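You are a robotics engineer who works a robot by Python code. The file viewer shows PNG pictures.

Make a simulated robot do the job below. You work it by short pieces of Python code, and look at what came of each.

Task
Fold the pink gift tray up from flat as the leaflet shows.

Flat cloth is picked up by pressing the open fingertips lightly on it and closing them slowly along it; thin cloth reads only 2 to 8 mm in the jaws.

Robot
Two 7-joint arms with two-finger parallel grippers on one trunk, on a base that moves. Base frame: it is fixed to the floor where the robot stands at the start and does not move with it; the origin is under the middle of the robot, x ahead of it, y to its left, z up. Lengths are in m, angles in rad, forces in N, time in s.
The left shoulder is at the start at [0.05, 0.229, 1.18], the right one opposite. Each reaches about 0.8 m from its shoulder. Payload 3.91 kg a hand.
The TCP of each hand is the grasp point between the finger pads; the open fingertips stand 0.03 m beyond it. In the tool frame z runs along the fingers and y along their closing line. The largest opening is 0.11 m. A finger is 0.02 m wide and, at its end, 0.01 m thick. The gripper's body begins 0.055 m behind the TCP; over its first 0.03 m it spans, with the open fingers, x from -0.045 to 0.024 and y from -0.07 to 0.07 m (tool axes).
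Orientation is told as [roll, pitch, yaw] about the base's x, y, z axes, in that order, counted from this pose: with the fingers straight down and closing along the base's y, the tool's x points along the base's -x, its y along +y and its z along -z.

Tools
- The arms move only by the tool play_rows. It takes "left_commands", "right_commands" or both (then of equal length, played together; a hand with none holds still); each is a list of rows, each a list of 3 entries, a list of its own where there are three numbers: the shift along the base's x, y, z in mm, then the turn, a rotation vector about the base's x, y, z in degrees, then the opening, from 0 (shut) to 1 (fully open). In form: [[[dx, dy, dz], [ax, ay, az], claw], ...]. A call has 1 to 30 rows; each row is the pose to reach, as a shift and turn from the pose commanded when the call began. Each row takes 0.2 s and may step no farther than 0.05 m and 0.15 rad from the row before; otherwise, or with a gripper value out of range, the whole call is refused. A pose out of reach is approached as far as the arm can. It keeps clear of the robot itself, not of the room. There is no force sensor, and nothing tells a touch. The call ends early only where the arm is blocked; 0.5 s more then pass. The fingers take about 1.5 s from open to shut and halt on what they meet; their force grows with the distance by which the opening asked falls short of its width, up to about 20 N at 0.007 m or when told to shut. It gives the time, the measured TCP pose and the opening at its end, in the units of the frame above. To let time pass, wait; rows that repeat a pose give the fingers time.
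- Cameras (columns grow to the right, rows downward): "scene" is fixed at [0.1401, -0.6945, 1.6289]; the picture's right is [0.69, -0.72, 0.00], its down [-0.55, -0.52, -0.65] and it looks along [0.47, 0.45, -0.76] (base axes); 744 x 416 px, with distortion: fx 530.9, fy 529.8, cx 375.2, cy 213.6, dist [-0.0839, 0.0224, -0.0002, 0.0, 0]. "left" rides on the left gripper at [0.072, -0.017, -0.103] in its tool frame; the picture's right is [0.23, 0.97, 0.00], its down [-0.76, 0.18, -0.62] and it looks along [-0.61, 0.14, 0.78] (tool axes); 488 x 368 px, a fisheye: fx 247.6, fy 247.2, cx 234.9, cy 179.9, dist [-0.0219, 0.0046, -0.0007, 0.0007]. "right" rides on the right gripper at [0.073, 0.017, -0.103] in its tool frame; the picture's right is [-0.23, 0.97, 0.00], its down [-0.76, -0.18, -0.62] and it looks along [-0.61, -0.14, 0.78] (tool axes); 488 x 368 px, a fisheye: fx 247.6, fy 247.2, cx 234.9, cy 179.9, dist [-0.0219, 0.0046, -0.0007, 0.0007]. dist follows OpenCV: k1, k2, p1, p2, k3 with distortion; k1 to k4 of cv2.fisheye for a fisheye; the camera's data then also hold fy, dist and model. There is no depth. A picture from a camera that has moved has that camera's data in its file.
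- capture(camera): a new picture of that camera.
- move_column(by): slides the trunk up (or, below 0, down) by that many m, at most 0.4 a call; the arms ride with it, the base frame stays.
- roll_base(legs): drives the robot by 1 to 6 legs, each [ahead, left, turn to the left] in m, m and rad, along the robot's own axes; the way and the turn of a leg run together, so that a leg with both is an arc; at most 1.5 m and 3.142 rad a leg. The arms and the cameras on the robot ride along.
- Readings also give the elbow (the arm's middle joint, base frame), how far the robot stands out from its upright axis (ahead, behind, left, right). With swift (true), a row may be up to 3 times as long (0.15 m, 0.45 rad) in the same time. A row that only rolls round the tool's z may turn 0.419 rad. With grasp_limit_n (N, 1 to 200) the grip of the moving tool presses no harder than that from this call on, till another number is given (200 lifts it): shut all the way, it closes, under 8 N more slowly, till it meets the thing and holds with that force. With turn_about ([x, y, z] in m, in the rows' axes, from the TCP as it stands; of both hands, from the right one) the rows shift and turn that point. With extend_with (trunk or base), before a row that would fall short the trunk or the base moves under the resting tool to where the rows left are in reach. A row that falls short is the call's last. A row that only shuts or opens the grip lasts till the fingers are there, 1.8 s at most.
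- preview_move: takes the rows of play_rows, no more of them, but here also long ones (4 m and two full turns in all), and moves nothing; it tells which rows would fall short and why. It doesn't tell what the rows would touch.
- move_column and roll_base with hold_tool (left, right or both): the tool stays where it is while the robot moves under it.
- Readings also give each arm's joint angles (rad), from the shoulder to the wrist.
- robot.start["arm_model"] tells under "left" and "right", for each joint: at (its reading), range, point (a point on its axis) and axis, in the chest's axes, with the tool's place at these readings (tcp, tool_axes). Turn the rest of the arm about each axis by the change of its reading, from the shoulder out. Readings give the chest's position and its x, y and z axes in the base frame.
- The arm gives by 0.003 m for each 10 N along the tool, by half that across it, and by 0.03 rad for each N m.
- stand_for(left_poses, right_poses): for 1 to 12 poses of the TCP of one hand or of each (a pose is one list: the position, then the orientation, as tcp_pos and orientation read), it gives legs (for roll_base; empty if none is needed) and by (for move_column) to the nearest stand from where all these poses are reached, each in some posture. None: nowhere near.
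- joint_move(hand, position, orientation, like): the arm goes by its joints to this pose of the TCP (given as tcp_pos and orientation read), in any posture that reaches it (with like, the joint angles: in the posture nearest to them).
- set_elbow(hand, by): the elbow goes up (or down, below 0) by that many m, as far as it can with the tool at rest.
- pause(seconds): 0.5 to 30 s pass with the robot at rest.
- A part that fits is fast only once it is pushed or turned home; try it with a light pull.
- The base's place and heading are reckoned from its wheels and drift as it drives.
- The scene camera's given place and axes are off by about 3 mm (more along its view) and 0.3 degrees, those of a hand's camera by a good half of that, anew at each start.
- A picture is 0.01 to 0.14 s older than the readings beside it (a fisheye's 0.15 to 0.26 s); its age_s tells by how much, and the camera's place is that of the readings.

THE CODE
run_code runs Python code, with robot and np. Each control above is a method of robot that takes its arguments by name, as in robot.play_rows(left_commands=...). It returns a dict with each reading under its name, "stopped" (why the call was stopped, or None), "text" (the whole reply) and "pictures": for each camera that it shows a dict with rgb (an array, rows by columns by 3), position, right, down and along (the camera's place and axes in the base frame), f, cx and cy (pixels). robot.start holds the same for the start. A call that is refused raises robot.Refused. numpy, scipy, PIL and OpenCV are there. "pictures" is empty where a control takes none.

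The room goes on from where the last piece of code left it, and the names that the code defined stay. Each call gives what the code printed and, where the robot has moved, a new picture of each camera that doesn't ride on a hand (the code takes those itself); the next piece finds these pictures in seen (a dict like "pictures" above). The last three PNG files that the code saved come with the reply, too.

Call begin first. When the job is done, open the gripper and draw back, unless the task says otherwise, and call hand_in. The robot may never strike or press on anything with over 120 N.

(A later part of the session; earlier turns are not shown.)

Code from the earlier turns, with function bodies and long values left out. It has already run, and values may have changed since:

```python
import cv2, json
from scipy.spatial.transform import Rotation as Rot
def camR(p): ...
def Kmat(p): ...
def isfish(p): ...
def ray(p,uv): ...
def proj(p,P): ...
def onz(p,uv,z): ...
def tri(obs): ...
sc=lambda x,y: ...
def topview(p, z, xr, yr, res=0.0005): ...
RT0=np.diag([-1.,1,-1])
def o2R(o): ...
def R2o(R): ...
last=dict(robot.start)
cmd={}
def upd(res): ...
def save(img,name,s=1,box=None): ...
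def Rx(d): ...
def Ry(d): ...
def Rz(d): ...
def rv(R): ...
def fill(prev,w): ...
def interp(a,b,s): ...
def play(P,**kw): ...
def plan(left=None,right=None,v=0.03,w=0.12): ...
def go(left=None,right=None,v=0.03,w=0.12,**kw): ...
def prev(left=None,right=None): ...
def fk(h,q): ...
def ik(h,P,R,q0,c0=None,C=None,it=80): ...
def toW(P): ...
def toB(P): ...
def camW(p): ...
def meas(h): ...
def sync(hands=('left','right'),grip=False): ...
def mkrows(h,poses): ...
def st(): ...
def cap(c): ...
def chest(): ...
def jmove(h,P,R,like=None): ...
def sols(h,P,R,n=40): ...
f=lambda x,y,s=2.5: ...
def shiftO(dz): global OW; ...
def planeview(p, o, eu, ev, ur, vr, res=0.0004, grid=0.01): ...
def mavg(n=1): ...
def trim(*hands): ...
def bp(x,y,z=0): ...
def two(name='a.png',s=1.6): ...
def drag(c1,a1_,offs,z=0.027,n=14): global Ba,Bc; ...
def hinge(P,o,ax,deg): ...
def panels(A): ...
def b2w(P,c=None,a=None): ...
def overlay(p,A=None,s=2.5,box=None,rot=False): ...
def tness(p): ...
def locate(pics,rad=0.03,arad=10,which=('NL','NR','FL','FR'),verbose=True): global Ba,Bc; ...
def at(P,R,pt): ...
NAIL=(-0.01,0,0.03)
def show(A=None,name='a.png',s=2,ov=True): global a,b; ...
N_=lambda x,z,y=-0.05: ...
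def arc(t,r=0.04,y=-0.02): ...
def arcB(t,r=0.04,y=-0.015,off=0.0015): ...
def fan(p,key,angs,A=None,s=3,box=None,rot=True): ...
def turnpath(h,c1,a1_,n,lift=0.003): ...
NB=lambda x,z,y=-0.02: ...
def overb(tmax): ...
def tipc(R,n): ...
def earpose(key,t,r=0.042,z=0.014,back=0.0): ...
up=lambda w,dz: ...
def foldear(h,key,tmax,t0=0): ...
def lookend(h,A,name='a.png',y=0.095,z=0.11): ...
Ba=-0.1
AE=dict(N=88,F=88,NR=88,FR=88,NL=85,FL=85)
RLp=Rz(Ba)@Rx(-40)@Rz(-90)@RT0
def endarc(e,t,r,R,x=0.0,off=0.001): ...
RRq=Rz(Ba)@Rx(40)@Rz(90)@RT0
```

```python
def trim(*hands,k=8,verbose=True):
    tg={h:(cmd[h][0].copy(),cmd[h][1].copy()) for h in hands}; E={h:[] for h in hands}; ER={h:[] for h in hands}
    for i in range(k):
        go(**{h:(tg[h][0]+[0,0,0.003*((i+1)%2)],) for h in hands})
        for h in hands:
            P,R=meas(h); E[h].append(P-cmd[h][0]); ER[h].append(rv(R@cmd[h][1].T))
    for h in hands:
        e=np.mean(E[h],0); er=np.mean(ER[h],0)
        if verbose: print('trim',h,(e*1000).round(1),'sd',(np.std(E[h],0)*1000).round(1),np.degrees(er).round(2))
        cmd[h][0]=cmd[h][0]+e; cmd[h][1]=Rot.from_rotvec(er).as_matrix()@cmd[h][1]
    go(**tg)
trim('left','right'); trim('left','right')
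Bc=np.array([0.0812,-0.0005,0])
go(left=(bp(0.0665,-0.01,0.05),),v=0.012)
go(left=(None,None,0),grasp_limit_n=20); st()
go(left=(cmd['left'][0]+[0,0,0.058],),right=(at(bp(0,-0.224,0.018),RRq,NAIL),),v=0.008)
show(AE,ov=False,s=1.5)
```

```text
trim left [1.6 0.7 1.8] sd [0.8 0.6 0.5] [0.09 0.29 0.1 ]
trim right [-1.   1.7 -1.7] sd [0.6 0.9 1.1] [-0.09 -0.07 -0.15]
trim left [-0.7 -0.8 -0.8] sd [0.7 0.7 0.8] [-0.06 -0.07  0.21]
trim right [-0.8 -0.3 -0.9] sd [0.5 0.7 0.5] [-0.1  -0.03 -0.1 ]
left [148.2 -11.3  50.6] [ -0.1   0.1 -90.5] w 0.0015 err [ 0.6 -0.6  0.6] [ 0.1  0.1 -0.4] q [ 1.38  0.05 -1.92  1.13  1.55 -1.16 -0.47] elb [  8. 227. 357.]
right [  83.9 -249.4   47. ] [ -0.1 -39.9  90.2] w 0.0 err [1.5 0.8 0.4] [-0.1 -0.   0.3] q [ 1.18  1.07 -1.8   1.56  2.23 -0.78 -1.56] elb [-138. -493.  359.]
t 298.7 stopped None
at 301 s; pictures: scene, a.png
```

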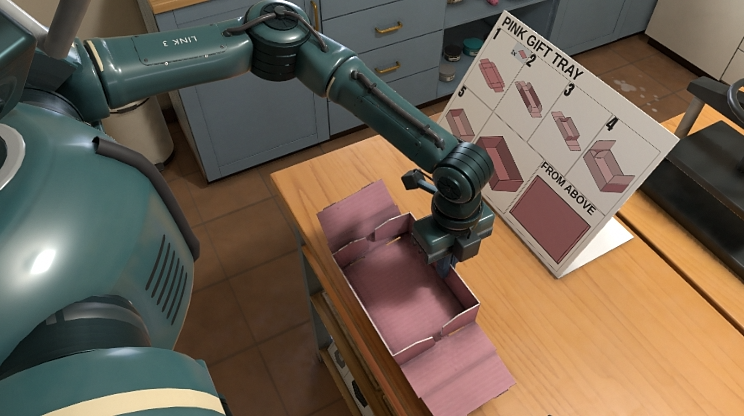

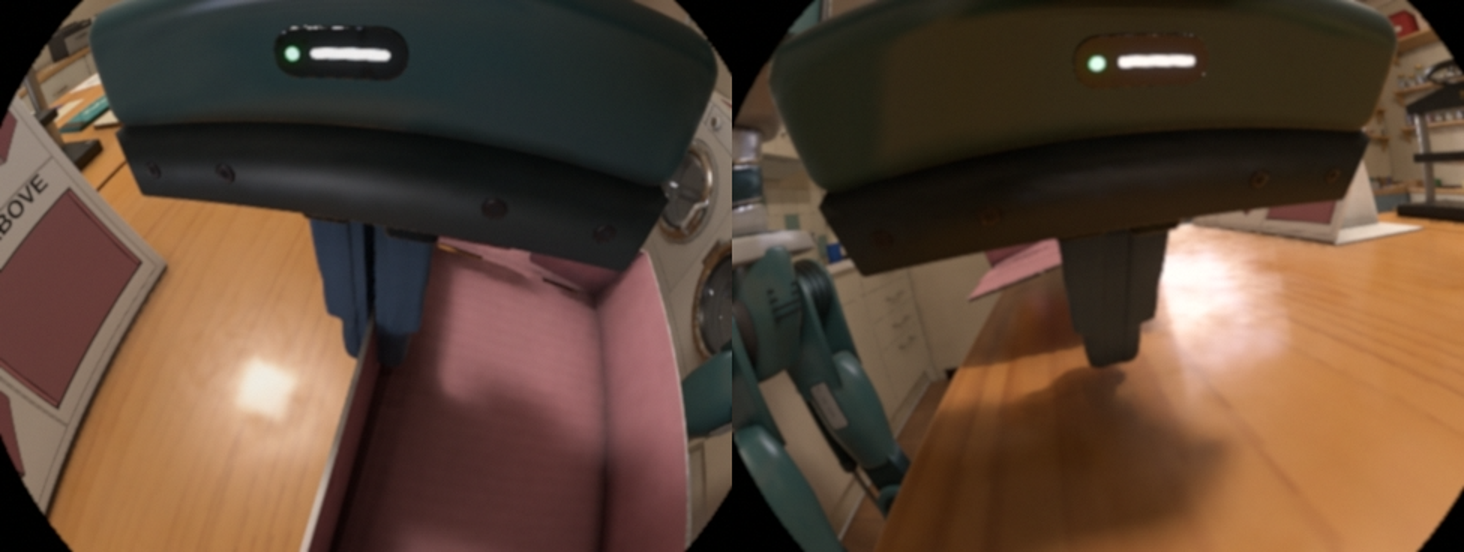

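```python
go(right=(at(bp(0,-0.183,0.018),RRq,NAIL),),v=0.008)
go(left=(np.r_[cmd['left'][0][:2],0.0485],),v=0.005)
go(right=[endarc('R',t,r,RRq) for t,r in((15,.083),(25,.08),(35,.078),(45,.075),(55,.072))],v=0.006); st()
show({**AE,'L':58,'R':55},'b.png')
go(right=[endarc('R',t,0.069,RRq) for t in (65,75,85,92,97)],v=0.005); st()
show({**AE,'L':58,'R':90}); save(cap('scene'),'c.png',4,(330,226,520,416))
```

```text
left [149.   -8.5  50.6] [  0.1  -0.1 -90.6] w 0.0013 err [1.3 2.1 2.1] [-0.1 -0.1 -0.5] q [ 1.38  0.06 -1.91  1.13  1.54 -1.17 -0.48] elb [  4. 226. 356.]
right [  82.2 -170.1   75.6] [ -0.1 -39.9  90.1] w 0.0 err [ 1.3 -0.  -0.4] [-0.1 -0.   0.1] q [ 1.32  0.97 -1.9   1.72  2.1  -0.66 -1.25] elb [-104. -474.  370.]
t 308.7 stopped None
left [148.8  -8.7  50.6] [  0.1  -0.1 -90.6] w 0.0013 err [1.1 1.9 2.1] [-0.1 -0.1 -0.5] q [ 1.38  0.06 -1.91  1.14  1.54 -1.18 -0.48] elb [  4. 226. 356.]
right [  81.4 -120.2   87.1] [ -0.1 -39.9  90.1] w 0.0 err [0.4 0.3 0.9] [-0.1 -0.1  0.1] q [ 1.39  0.87 -1.95  1.77  2.01 -0.59 -1.06] elb [ -81. -454.  374.]
t 312.3 stopped None
at 313 s; pictures: scene, b.png, a.png, c.png
```

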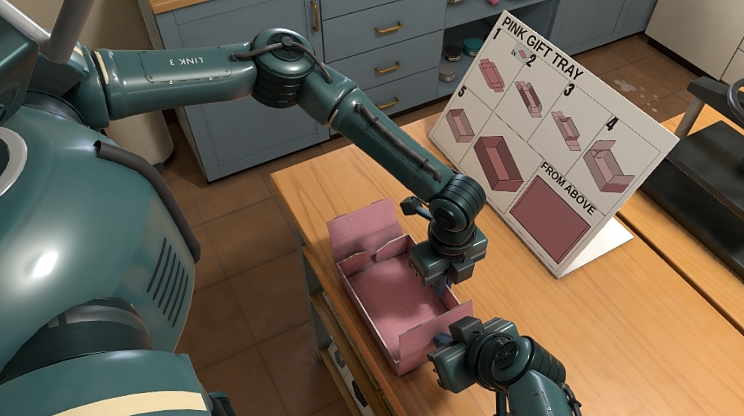

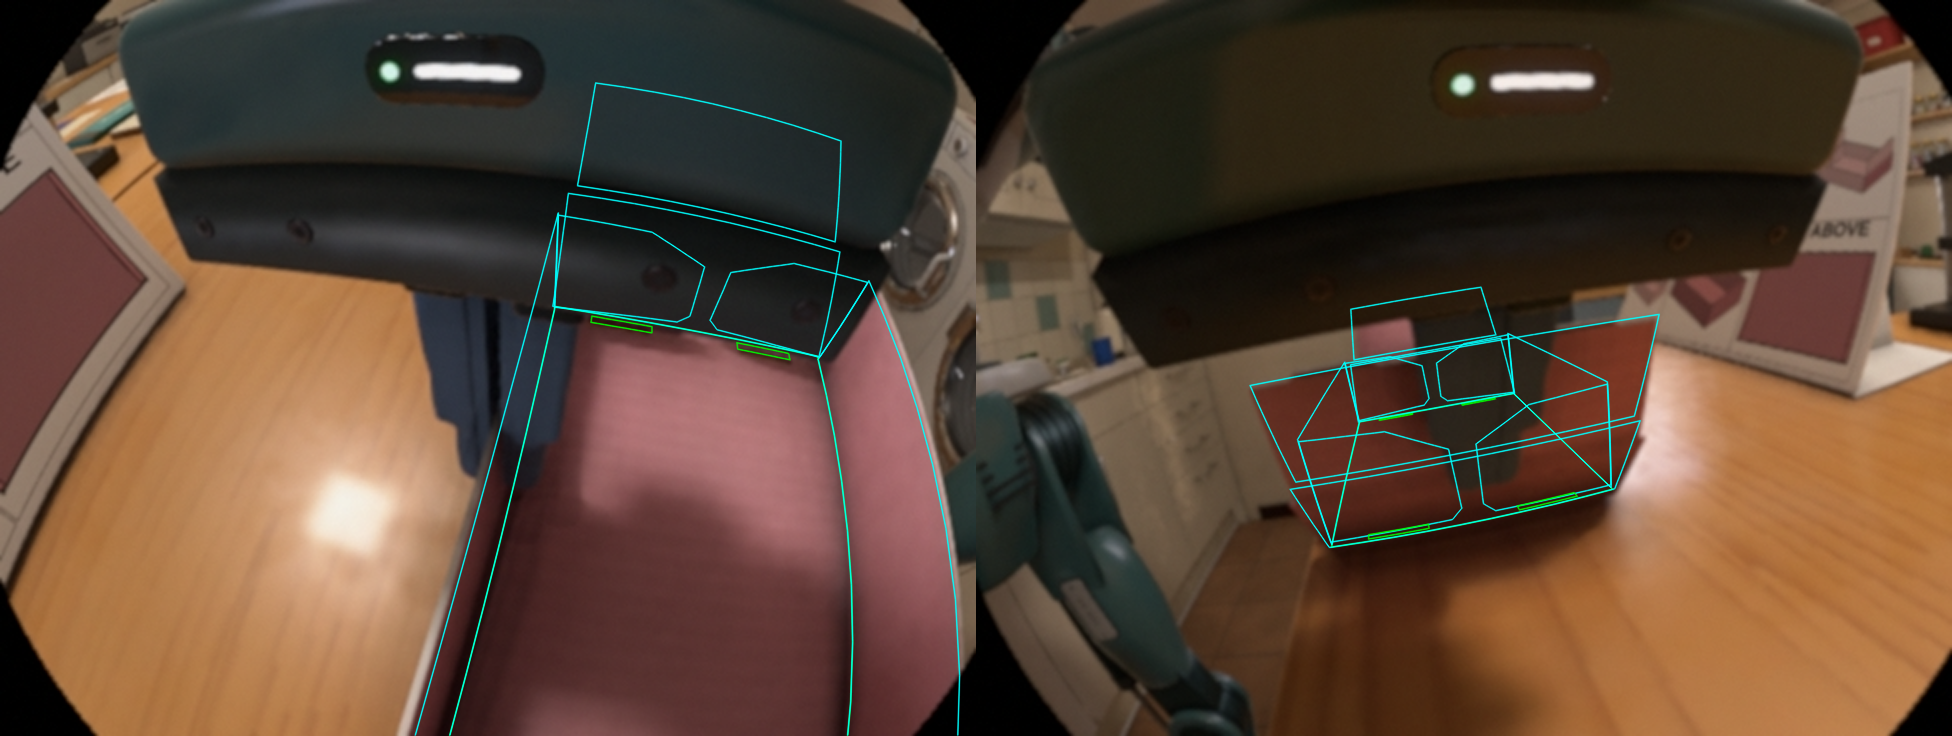

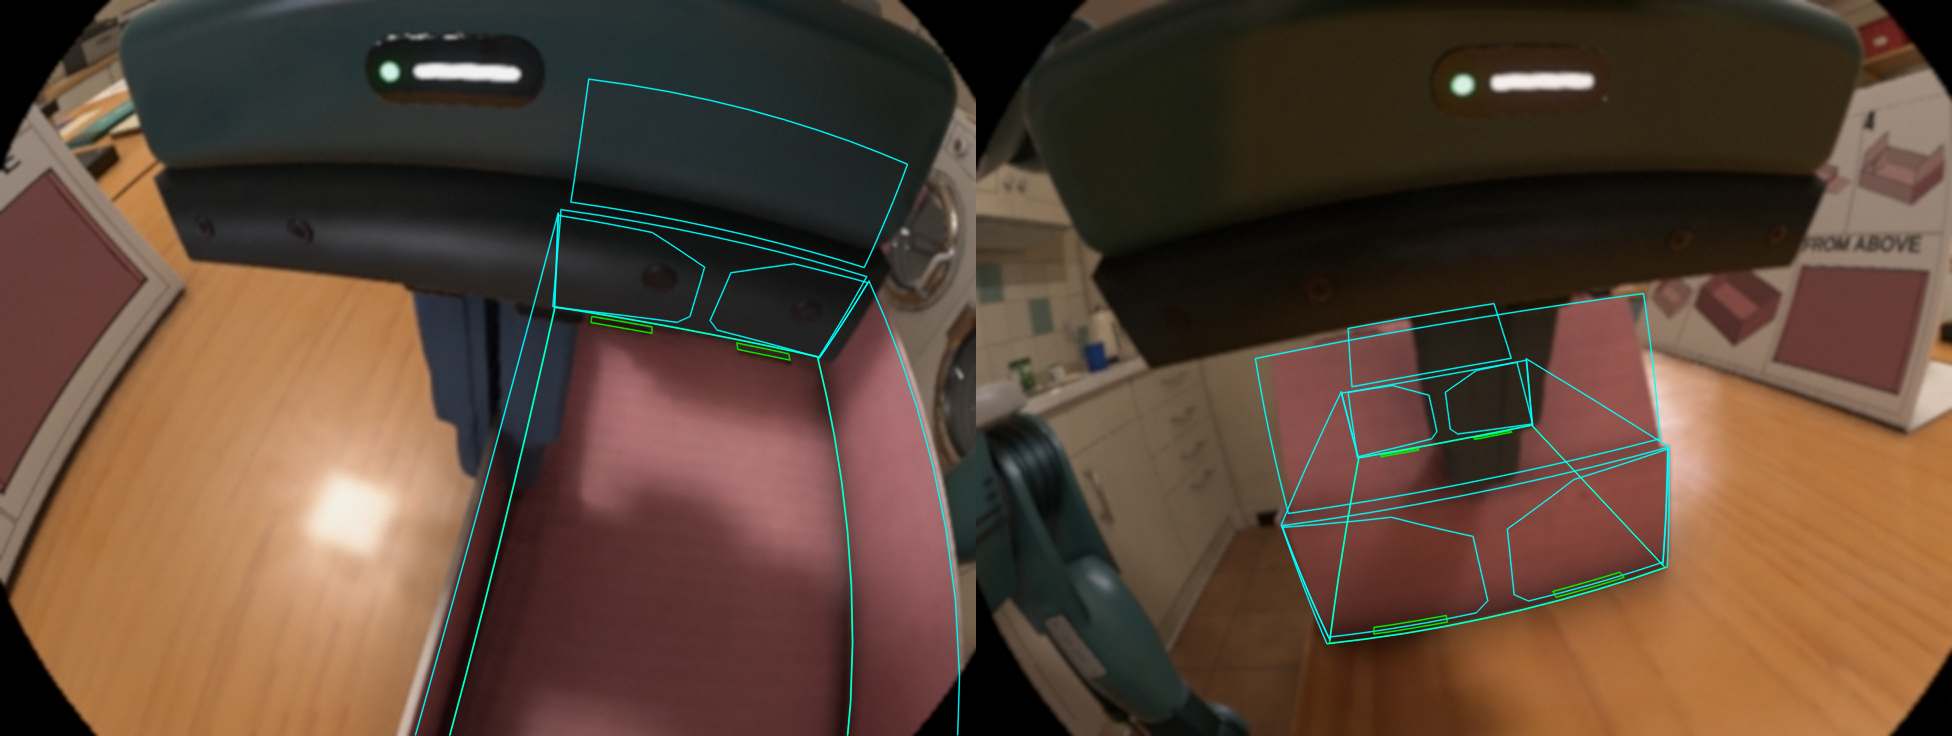

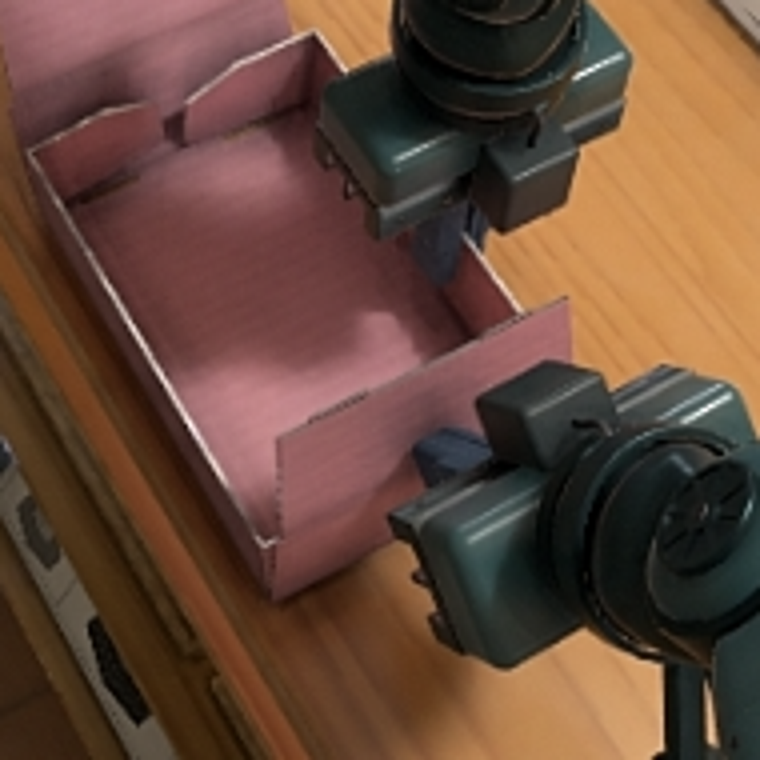

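```python
go(right=[endarc('R',t,0.069,RRq) for t in (85,70,55,45)],v=0.008)
go(right=(at(bp(0,-0.2,0.07),RRq,NAIL),),v=0.015)
go(left=(cmd['left'][0]+[0,0,0.0015],)); go(left=(None,None,0.3))
go(left=(cmd['left'][0]+[0,0,0.06],),v=0.02)
go(left=(bp(0,0.03,0.115),Rz(Ba-90)@RT0,0.7),right=[(bp(0,-0.2,0.14),Rz(Ba)@Rx(20)@Rz(45)@RT0),(bp(0,-0.12,0.15),Rz(Ba)@RT0,1)],v=0.02)
show({**AE,'L':58,'R':58,'L2':6,'R2':6})
def roll(e,sA,zA,tau,w,x=0.0):
    sy=1 if e=='L' else -1; R=Rz(Ba)@Rx(-sy*tau)@RT0
    return (at(bp(x,sy*(0.1005-sA),zA),R,(0,sy*w/2,0.03)),R,w/0.11)
prev(right=[roll('R',-0.1,0.09,45,0.042),roll('R',-0.1,0.044,45,0.042),roll('R',0,0.044,45,0.042),roll('R',0,0.035,0,0.034),roll('R',0,0.012,0,0.005)])
```

```text
every row is in reach
at 323 s; pictures: scene, a.png
```

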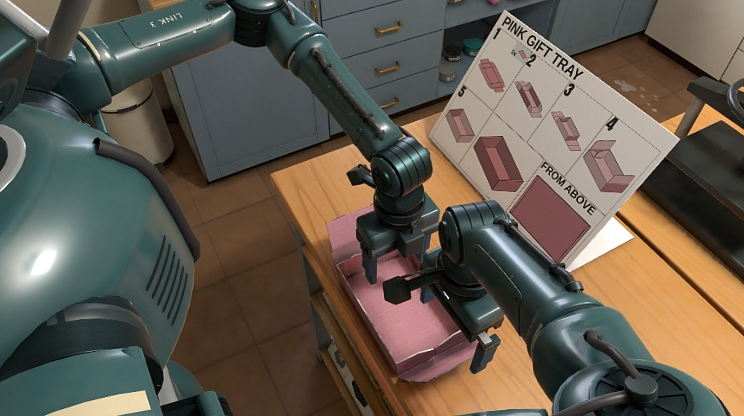

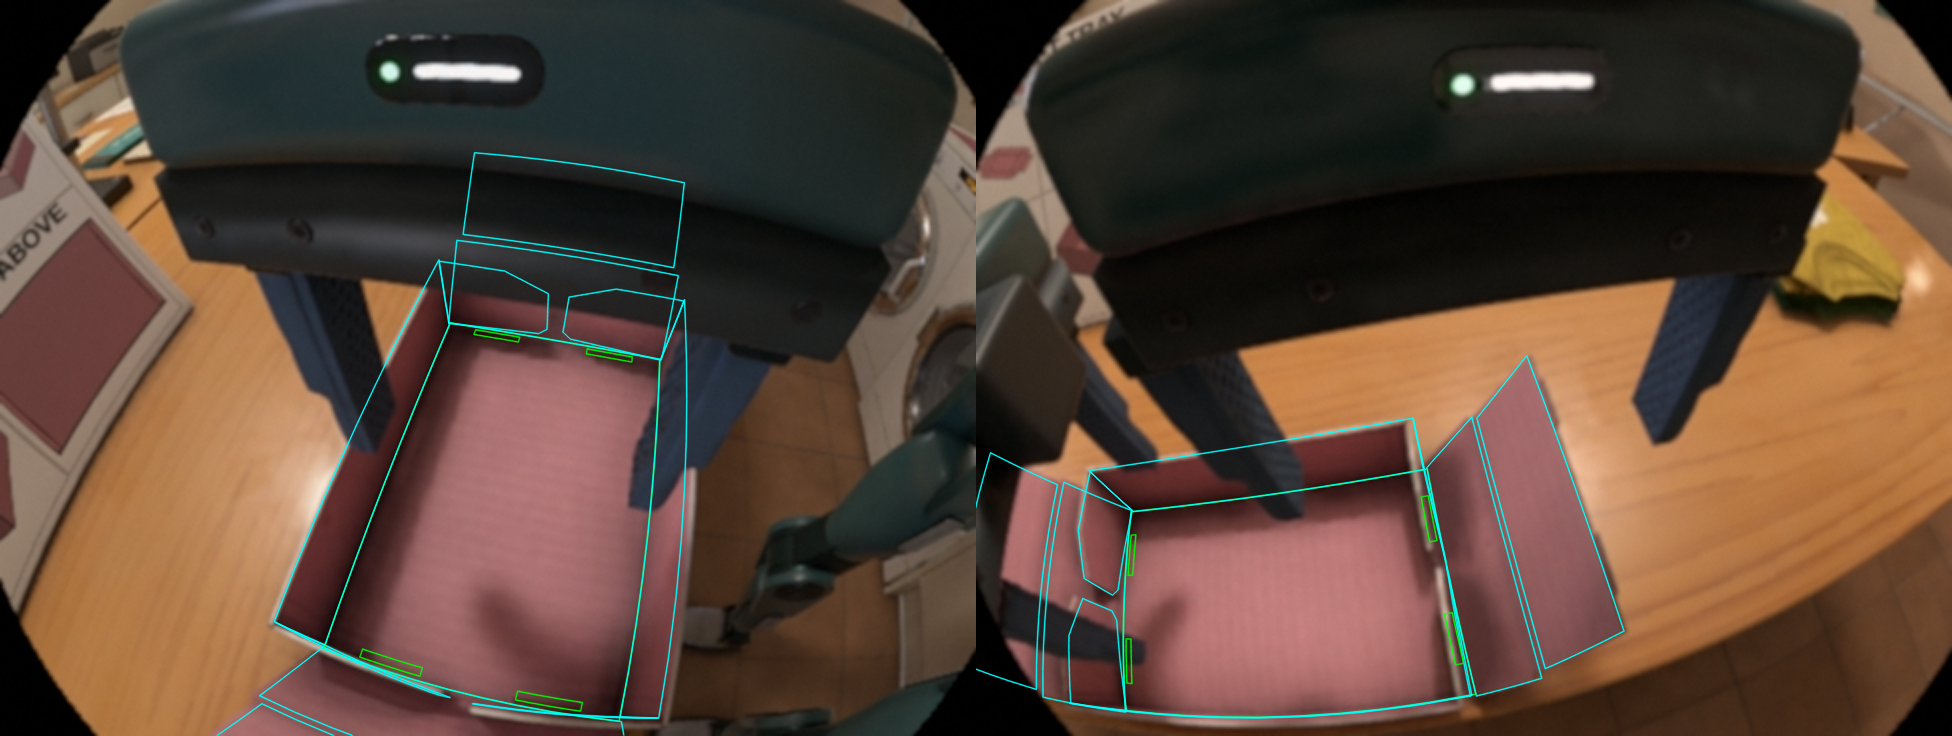

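```python
Bc=np.array([0.0805,0.002,0])
go(left=(bp(0,0.05,0.11),),v=0.015)
go(left=(bp(0,0.05,0.042),),v=0.012); trim('left',k=6)
go(left=(bp(0,0.05,0.027),),v=0.004); st()
AE=dict(N=87,F=88,NR=88,FR=89,NL=85,FL=85,L=58,R=58,L2=6,R2=6)
ims=[]
for yy,xx in((-0.12,0.0),(-0.125,-0.02)):
    go(right=(bp(xx,yy,0.14),)); upd(robot.pause(seconds=0.5)); b=cap('right'); ims.append(overlay(b,AE,s=4,rot=True,box=(130,0,330,220)))
save(np.hstack(ims),'a.png')
```

```text
trim left [-0.2  0.6 -0.4] sd [0.5 0.6 0.9] [-0.15 -0.17 -0.01]
left [80.6 51.8 30.8] [  0.    0.2 -90.1] w 0.0763 err [-0.  -0.2  3.8] [ 0.2 -0.  -0. ] q [ 1.39  0.3  -2.    1.55  1.39 -1.1  -0.25] elb [ -2. 304. 362.]
right [  80.3 -118.4  151. ] [ 0.1 -0.3  0.3] w 0.1094 err [-0.7  2.1  1. ] [ 0.1 -0.3  0.4] q [ 1.81  0.52 -2.14  1.86  1.65 -1.08  1.27] elb [ -18. -364.  478.]
t 330.4 stopped None
at 333 s; pictures: scene, a.png
```

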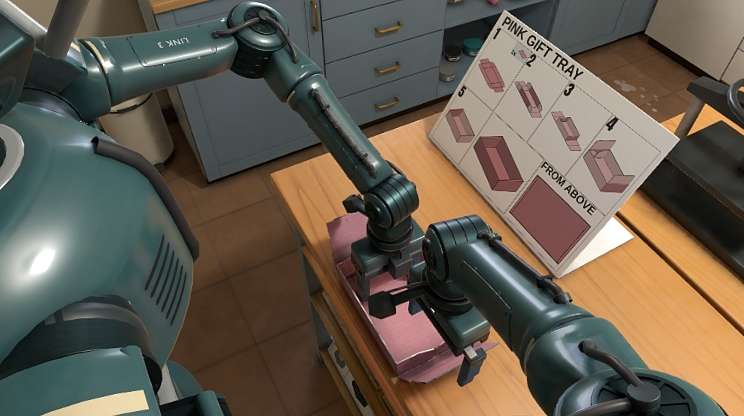

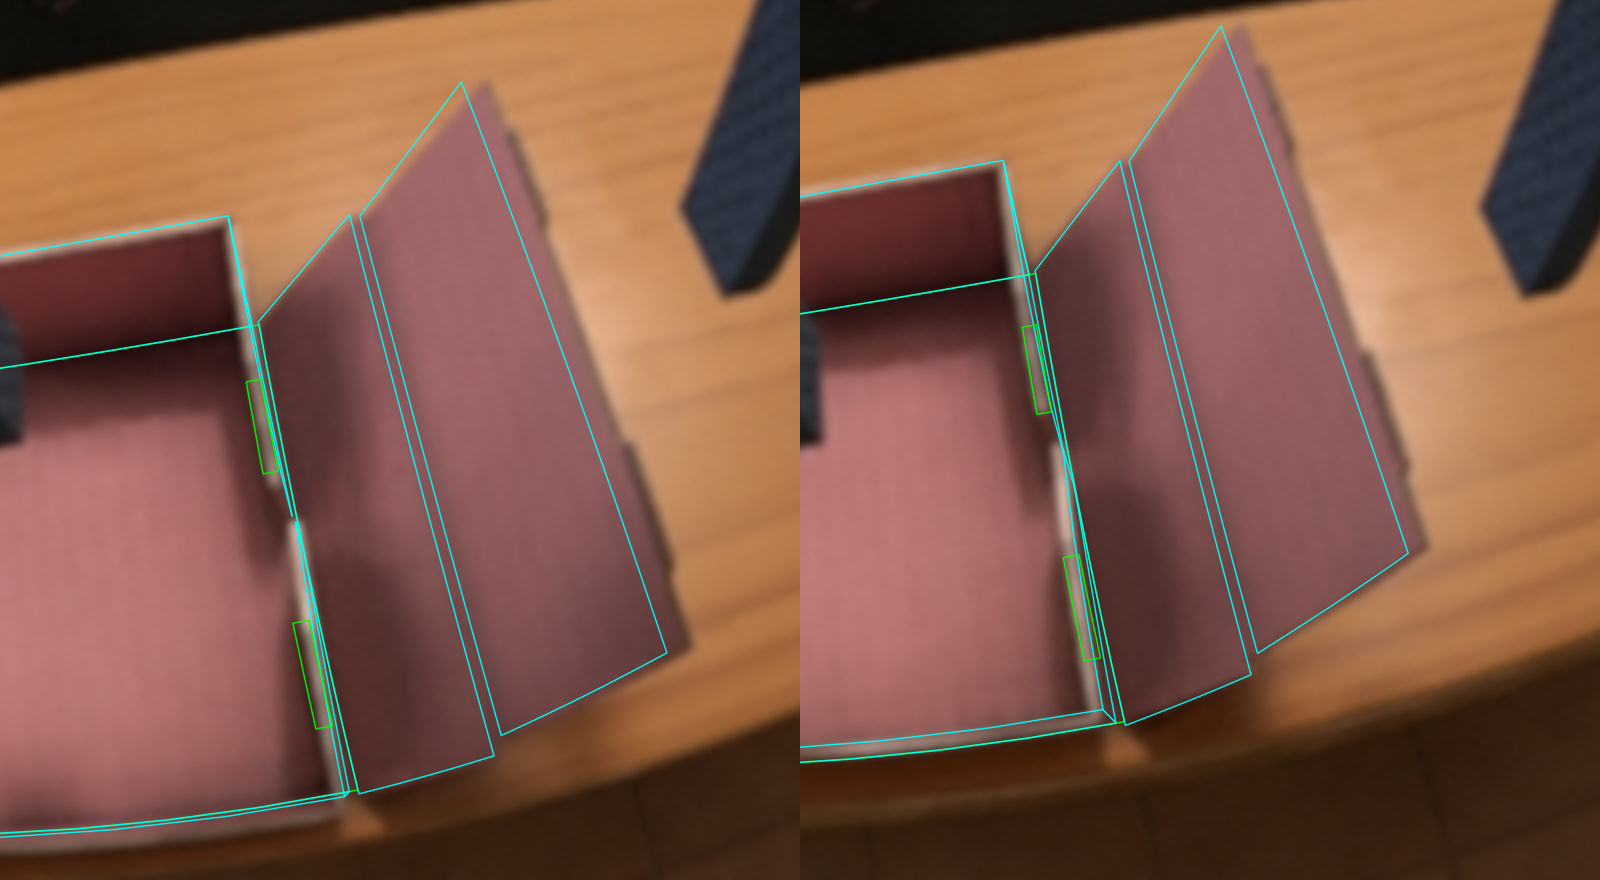

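```python
Bc=np.array([0.0803,0.0028,0])
go(right=[(bp(0,-0.2,0.16),Rz(Ba)@Rx(20)@RT0,0.042/0.11),roll('R',-0.115,0.09,45,0.042),roll('R',-0.11,0.044,45,0.042)],v=0.02)
trim('right',k=6)
go(right=roll('R',-0.03,0.044,45,0.042),v=0.005)
def show2(A=None,name='a.png',h='right'):
    upd(robot.pause(seconds=0.5)); c=cap(h); s_=cap('scene')
    i1=overlay(c,{**AE,**(A or {})},s=3,rot=True,box=(90,0,400,240)); i0=cv2.resize(c['rgb'][:240,90:400],None,fx=3,fy=3,interpolation=cv2.INTER_CUBIC)[::-1,::-1]
    i2=cv2.resize(s_['rgb'][176:416,310:510],None,fx=3,fy=3,interpolation=cv2.INTER_CUBIC)
    save(np.hstack([i0,i2]),name); return c
show2(name='a.png')
go(right=roll('R',-0.0025,0.044,45,0.042),v=0.004); st()
show2(name='b.png')
```

```text
trim right [0.1 0.7 0.4] sd [0.6 0.7 0.9] [ 0.17 -0.44  0.13]
left [82.  50.8 31.6] [ -0.    0.1 -90.1] w 0.0763 err [ 1.4 -1.2  4.6] [ 0.1 -0.  -0. ] q [ 1.4   0.29 -2.01  1.55  1.4  -1.09 -0.25] elb [ -2. 303. 363.]
right [  80.2 -106.    81.8] [45.   0.2 -0. ] w 0.0412 err [0.1 0.5 1.7] [-0.   0.2  0.1] q [ 1.39  0.83 -2.02  1.73  2.24 -0.5   0.3 ] elb [ -70. -450.  377.]
t 345.1 stopped None
at 346 s; pictures: scene, a.png, b.png
```

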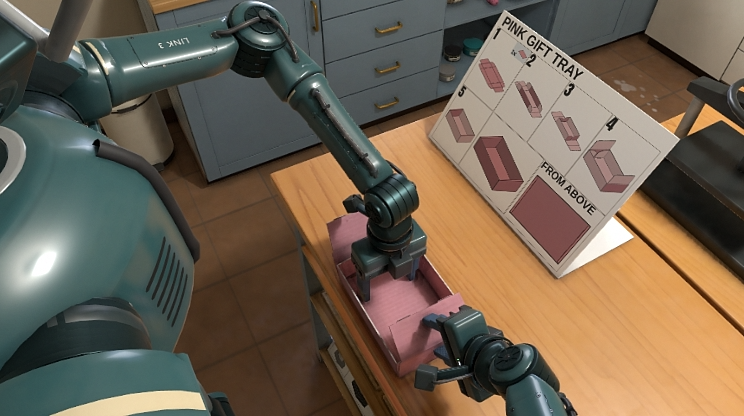

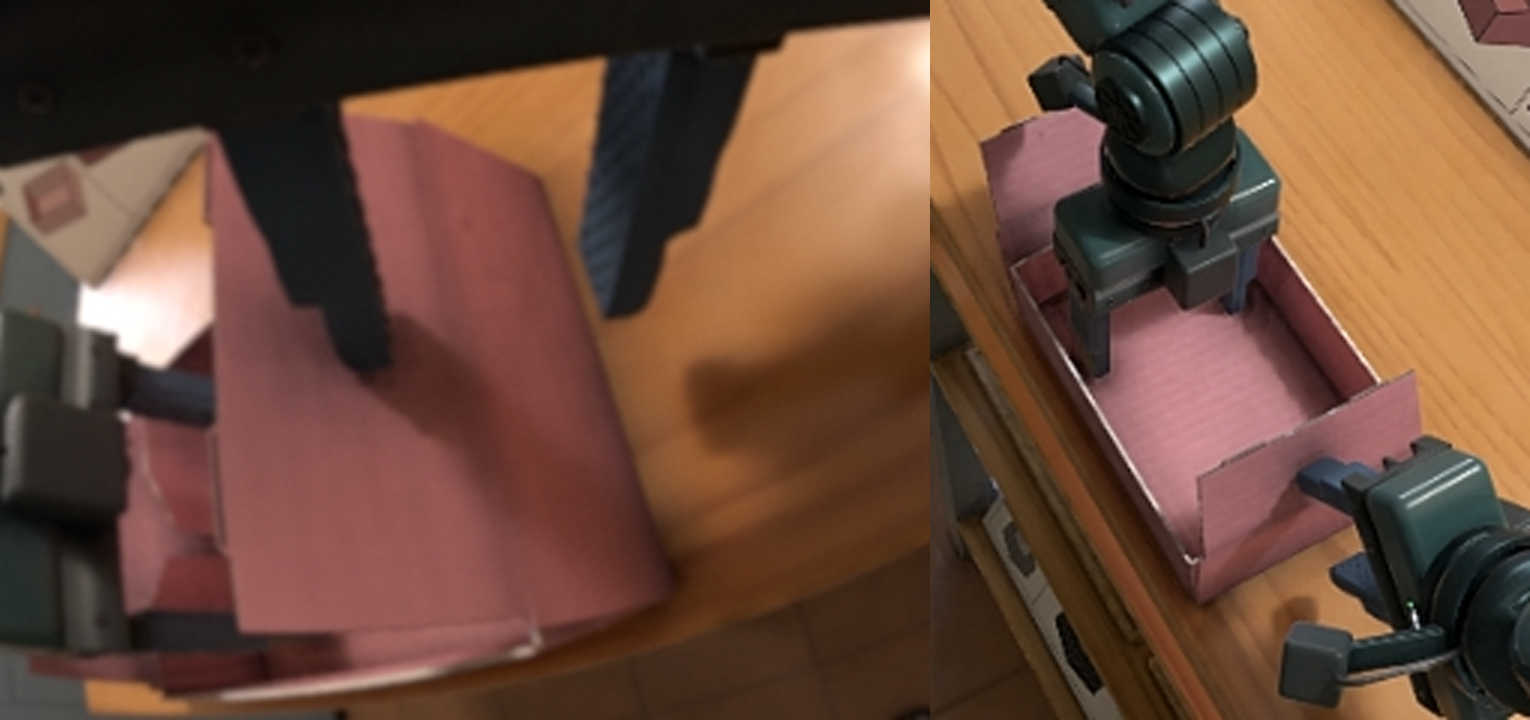

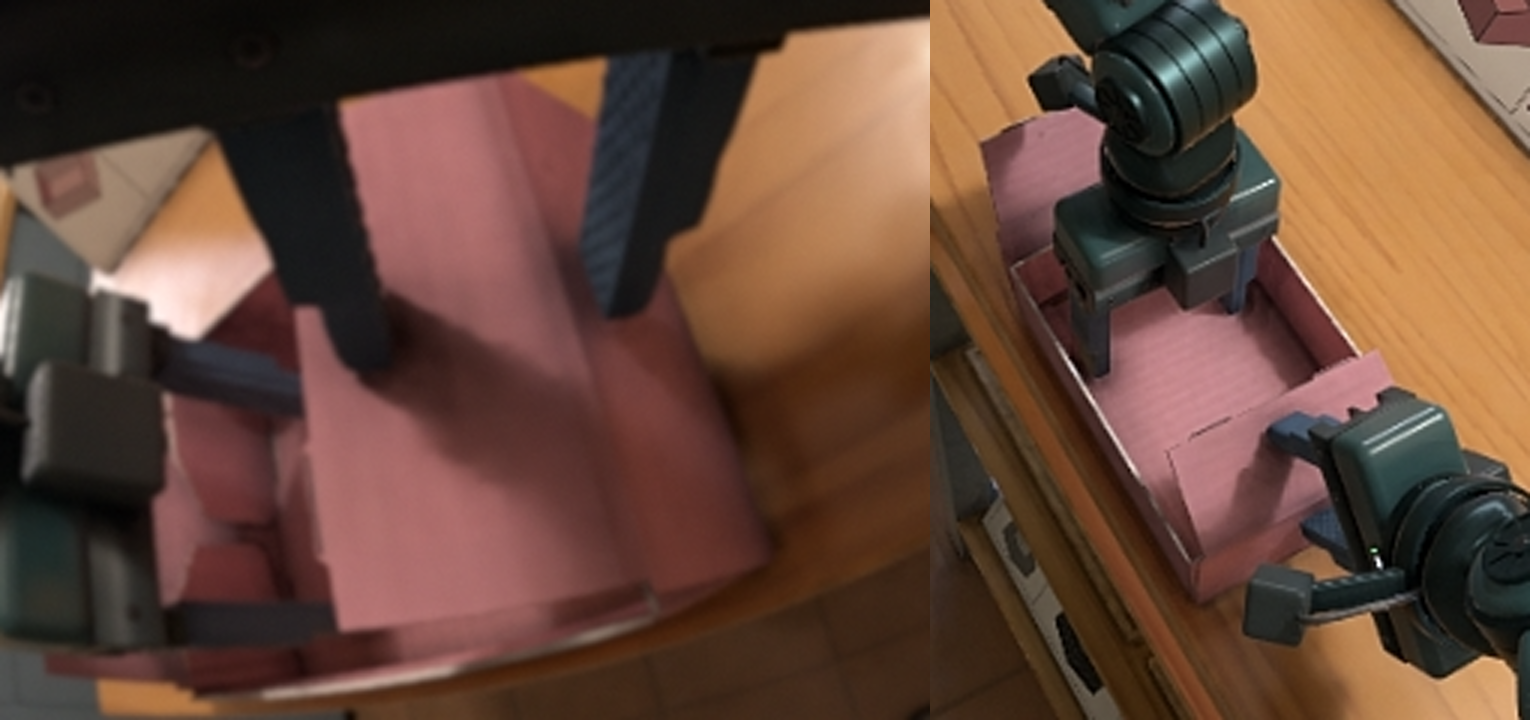

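```python
go(right=[roll('R',-0.002,z,t,0.042) for t,z in((38,.043),(30,.042),(22,.041),(14,.04),(6,.039))],v=0.004,w=0.05); st()
show2(name='a.png')
def stepw(h,e,sA,zA,tau,w):
    p_=fill(cmd[h],roll(e,sA,zA,tau,w)); return play({h:[p_,p_]})
stepw('right','R',-0.002,0.037,4,0.038); stepw('right','R',-0.002,0.034,2,0.034)
go(right=roll('R',-0.002,0.028,0,0.034),v=0.003)
stepw('right','R',-0.002,0.026,0,0.030); st()
show2(name='b.png')
```

```text
left [82.  50.9 31.6] [ -0.    0.1 -90.1] w 0.0763 err [ 1.4 -1.1  4.6] [ 0.1 -0.  -0. ] q [ 1.4   0.29 -2.01  1.54  1.4  -1.08 -0.25] elb [ -1. 304. 364.]
right [ 80.7 -82.5  71.1] [ 6.2  0.1 -0.4] w 0.0415 err [ 0.5 -0.6  0.1] [ 0.2  0.1 -0.3] q [ 1.63  0.41 -2.2   1.73  1.57 -0.86  1.31] elb [   0. -340.  430.]
t 349.5 stopped None
left [81.8 51.1 31.6] [  0.    0.2 -90.1] w 0.0767 err [ 1.3 -0.9  4.6] [ 0.2 -0.  -0. ] q [ 1.42  0.3  -2.    1.56  1.41 -1.1  -0.25] elb [ -5. 304. 360.]
right [ 79.6 -84.4  53.4] [-0.3 -0.1 -0.4] w 0.0293 err [-0.5  0.3 -2.6] [-0.3 -0.1 -0.3] q [ 1.62  0.35 -2.2   1.7   1.54 -0.96  1.36] elb [  10. -317.  415.]
t 353.1 stopped None
at 354 s; pictures: scene, a.png, b.png
```

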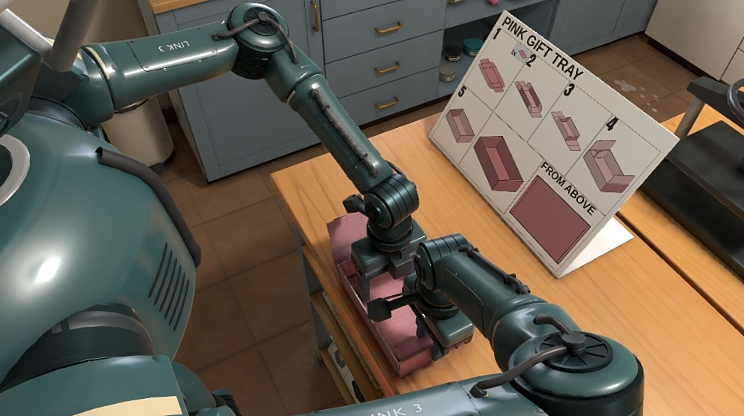

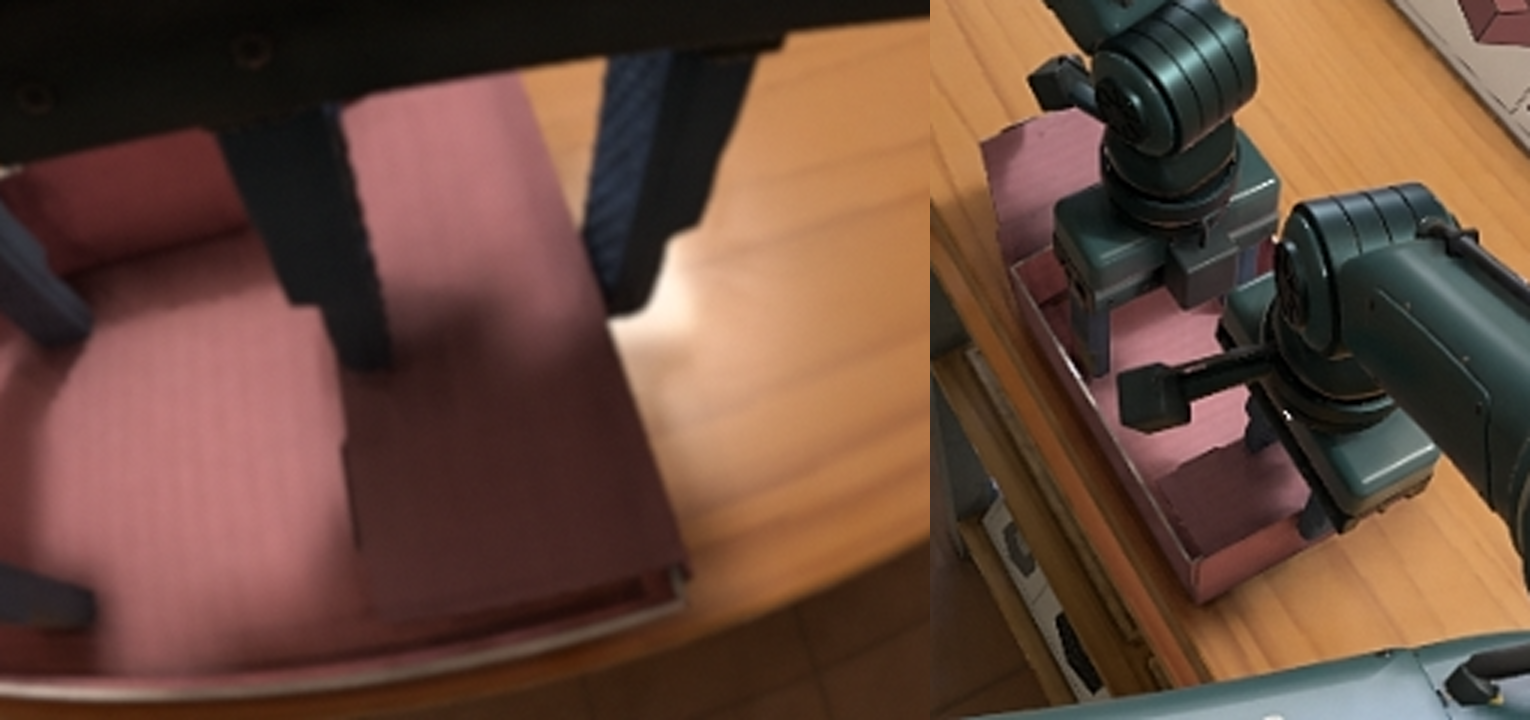

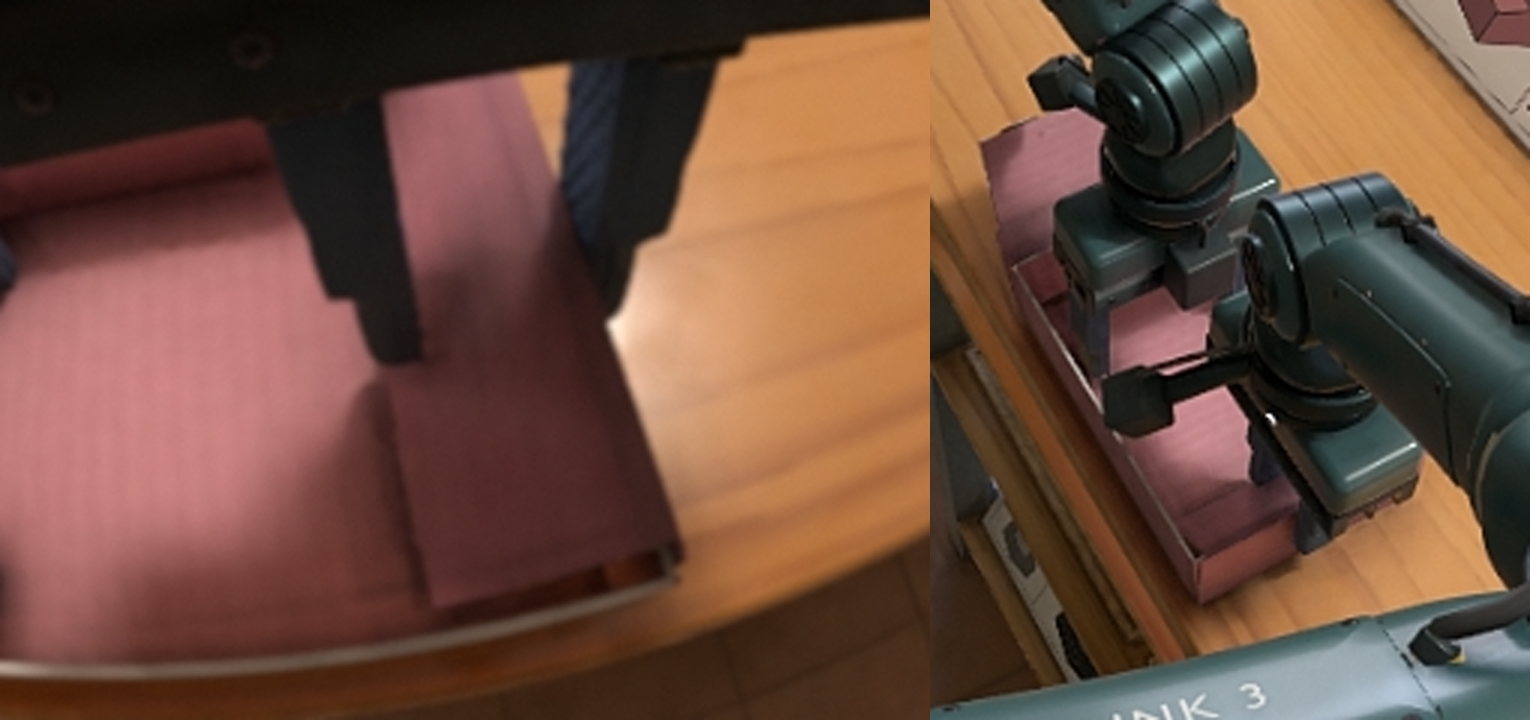

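```python
for z,w_ in((.022,.026),(.018,.022),(.014,.018)):
    stepw('right','R',-0.0018,z,0,w_); print(w_,last['right_grip_width'])
show2(name='a.png')
for z,w_ in((.014,.014),(.014,.010),(.014,.006)):
    stepw('right','R',-0.0015,z,0,w_); print(w_,last['right_grip_width'])
st(); show2(name='b.png')
```

```text
0.026 0.0255
0.022 0.0216
0.018 0.0192
0.014 0.0179
0.01 0.0154
0.006 0.0148
left [81.9 51.1 31.6] [  0.    0.1 -90.1] w 0.0767 err [ 1.4 -0.9  4.6] [ 0.1 -0.  -0. ] q [ 1.42  0.3  -2.    1.56  1.41 -1.1  -0.25] elb [ -3. 305. 360.]
right [ 79.9 -93.8  45.1] [ 1.  -0.3 -0.3] w 0.0148 err [-0.2  2.4  1.1] [ 1.  -0.3 -0.2] q [ 1.6   0.38 -2.2   1.7   1.51 -0.93  1.34] elb [   4. -329.  410.]
t 357.2 stopped None
at 358 s; pictures: scene, a.png, b.png
```

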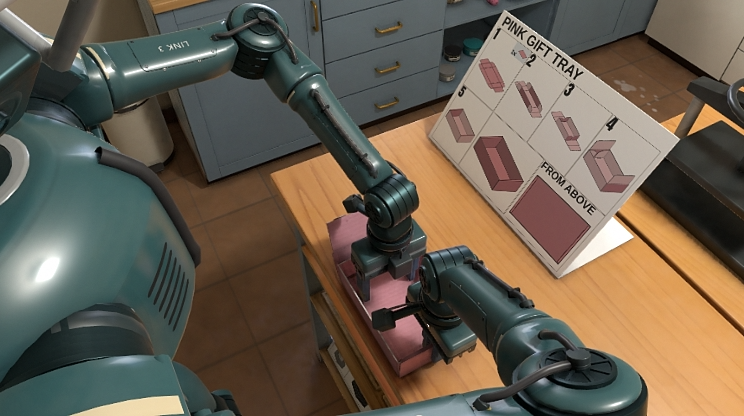

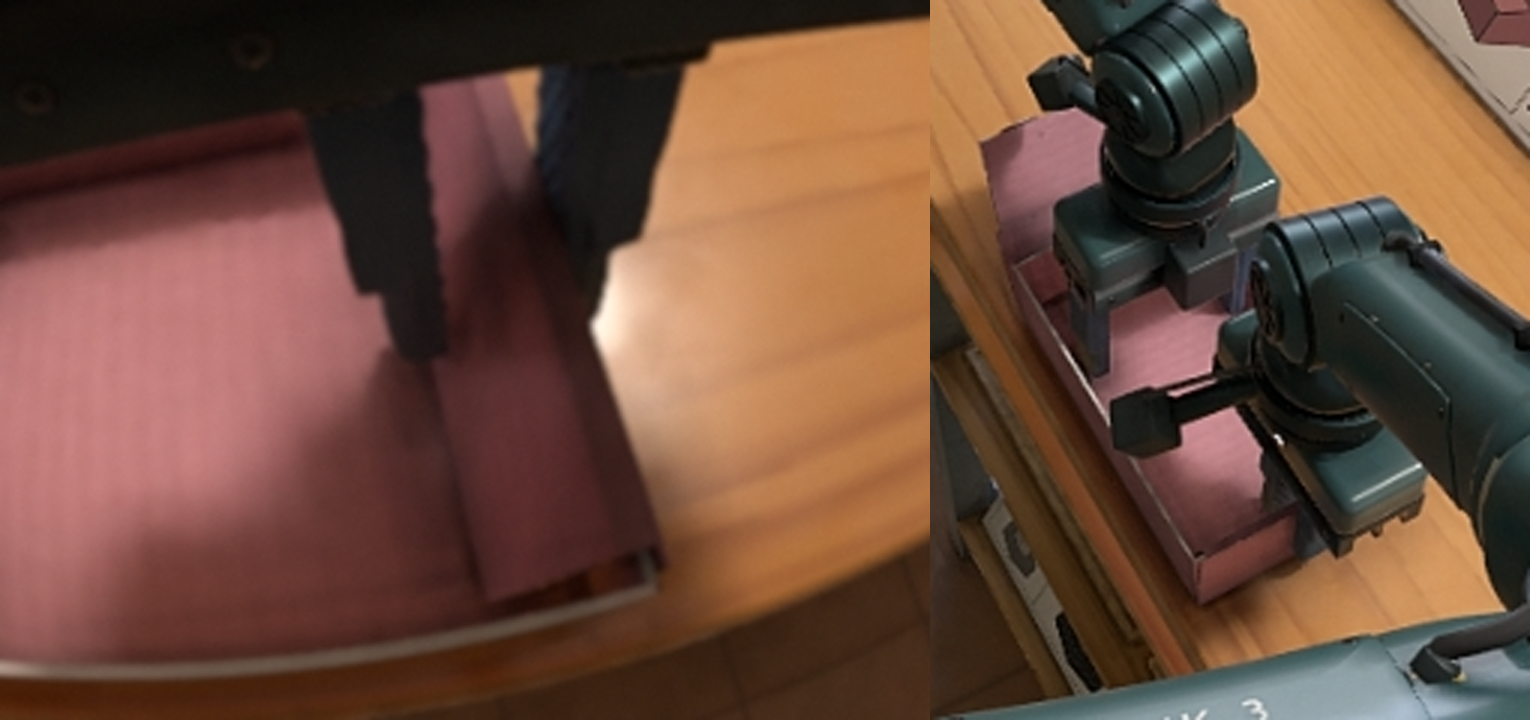

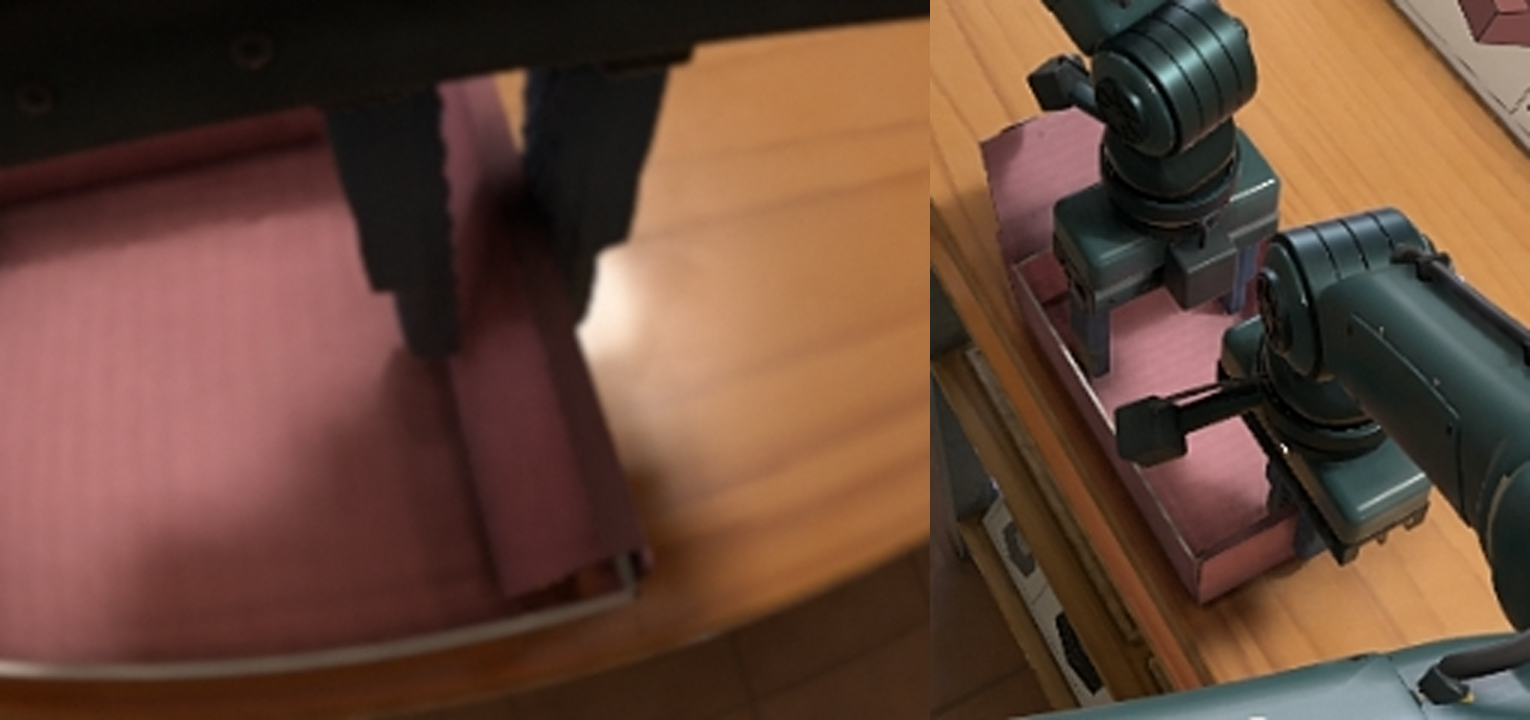

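```python
c=cap('right')
im=planeview(c,bp(-0.0615,0,0),-Rz(Ba)[:,1],(0,0,1),(0.05,0.12),(-0.01,0.07),0.0001,grid=0.005)
im2=cv2.resize(c['rgb'][0:130,160:290],None,fx=6.16,fy=6.16,interpolation=cv2.INTER_CUBIC)[::-1,::-1][:im.shape[0]]
g=lambda x:np.clip((x/255.)**0.6*255*1.1,0,255).astype(np.uint8)
save(np.hstack([g(im),g(im2)]),'a.png'); print(c['position'])
```

```text
[ 0.00636838 -0.07674566  0.1483    ]
at 358 s; pictures: a.png
```

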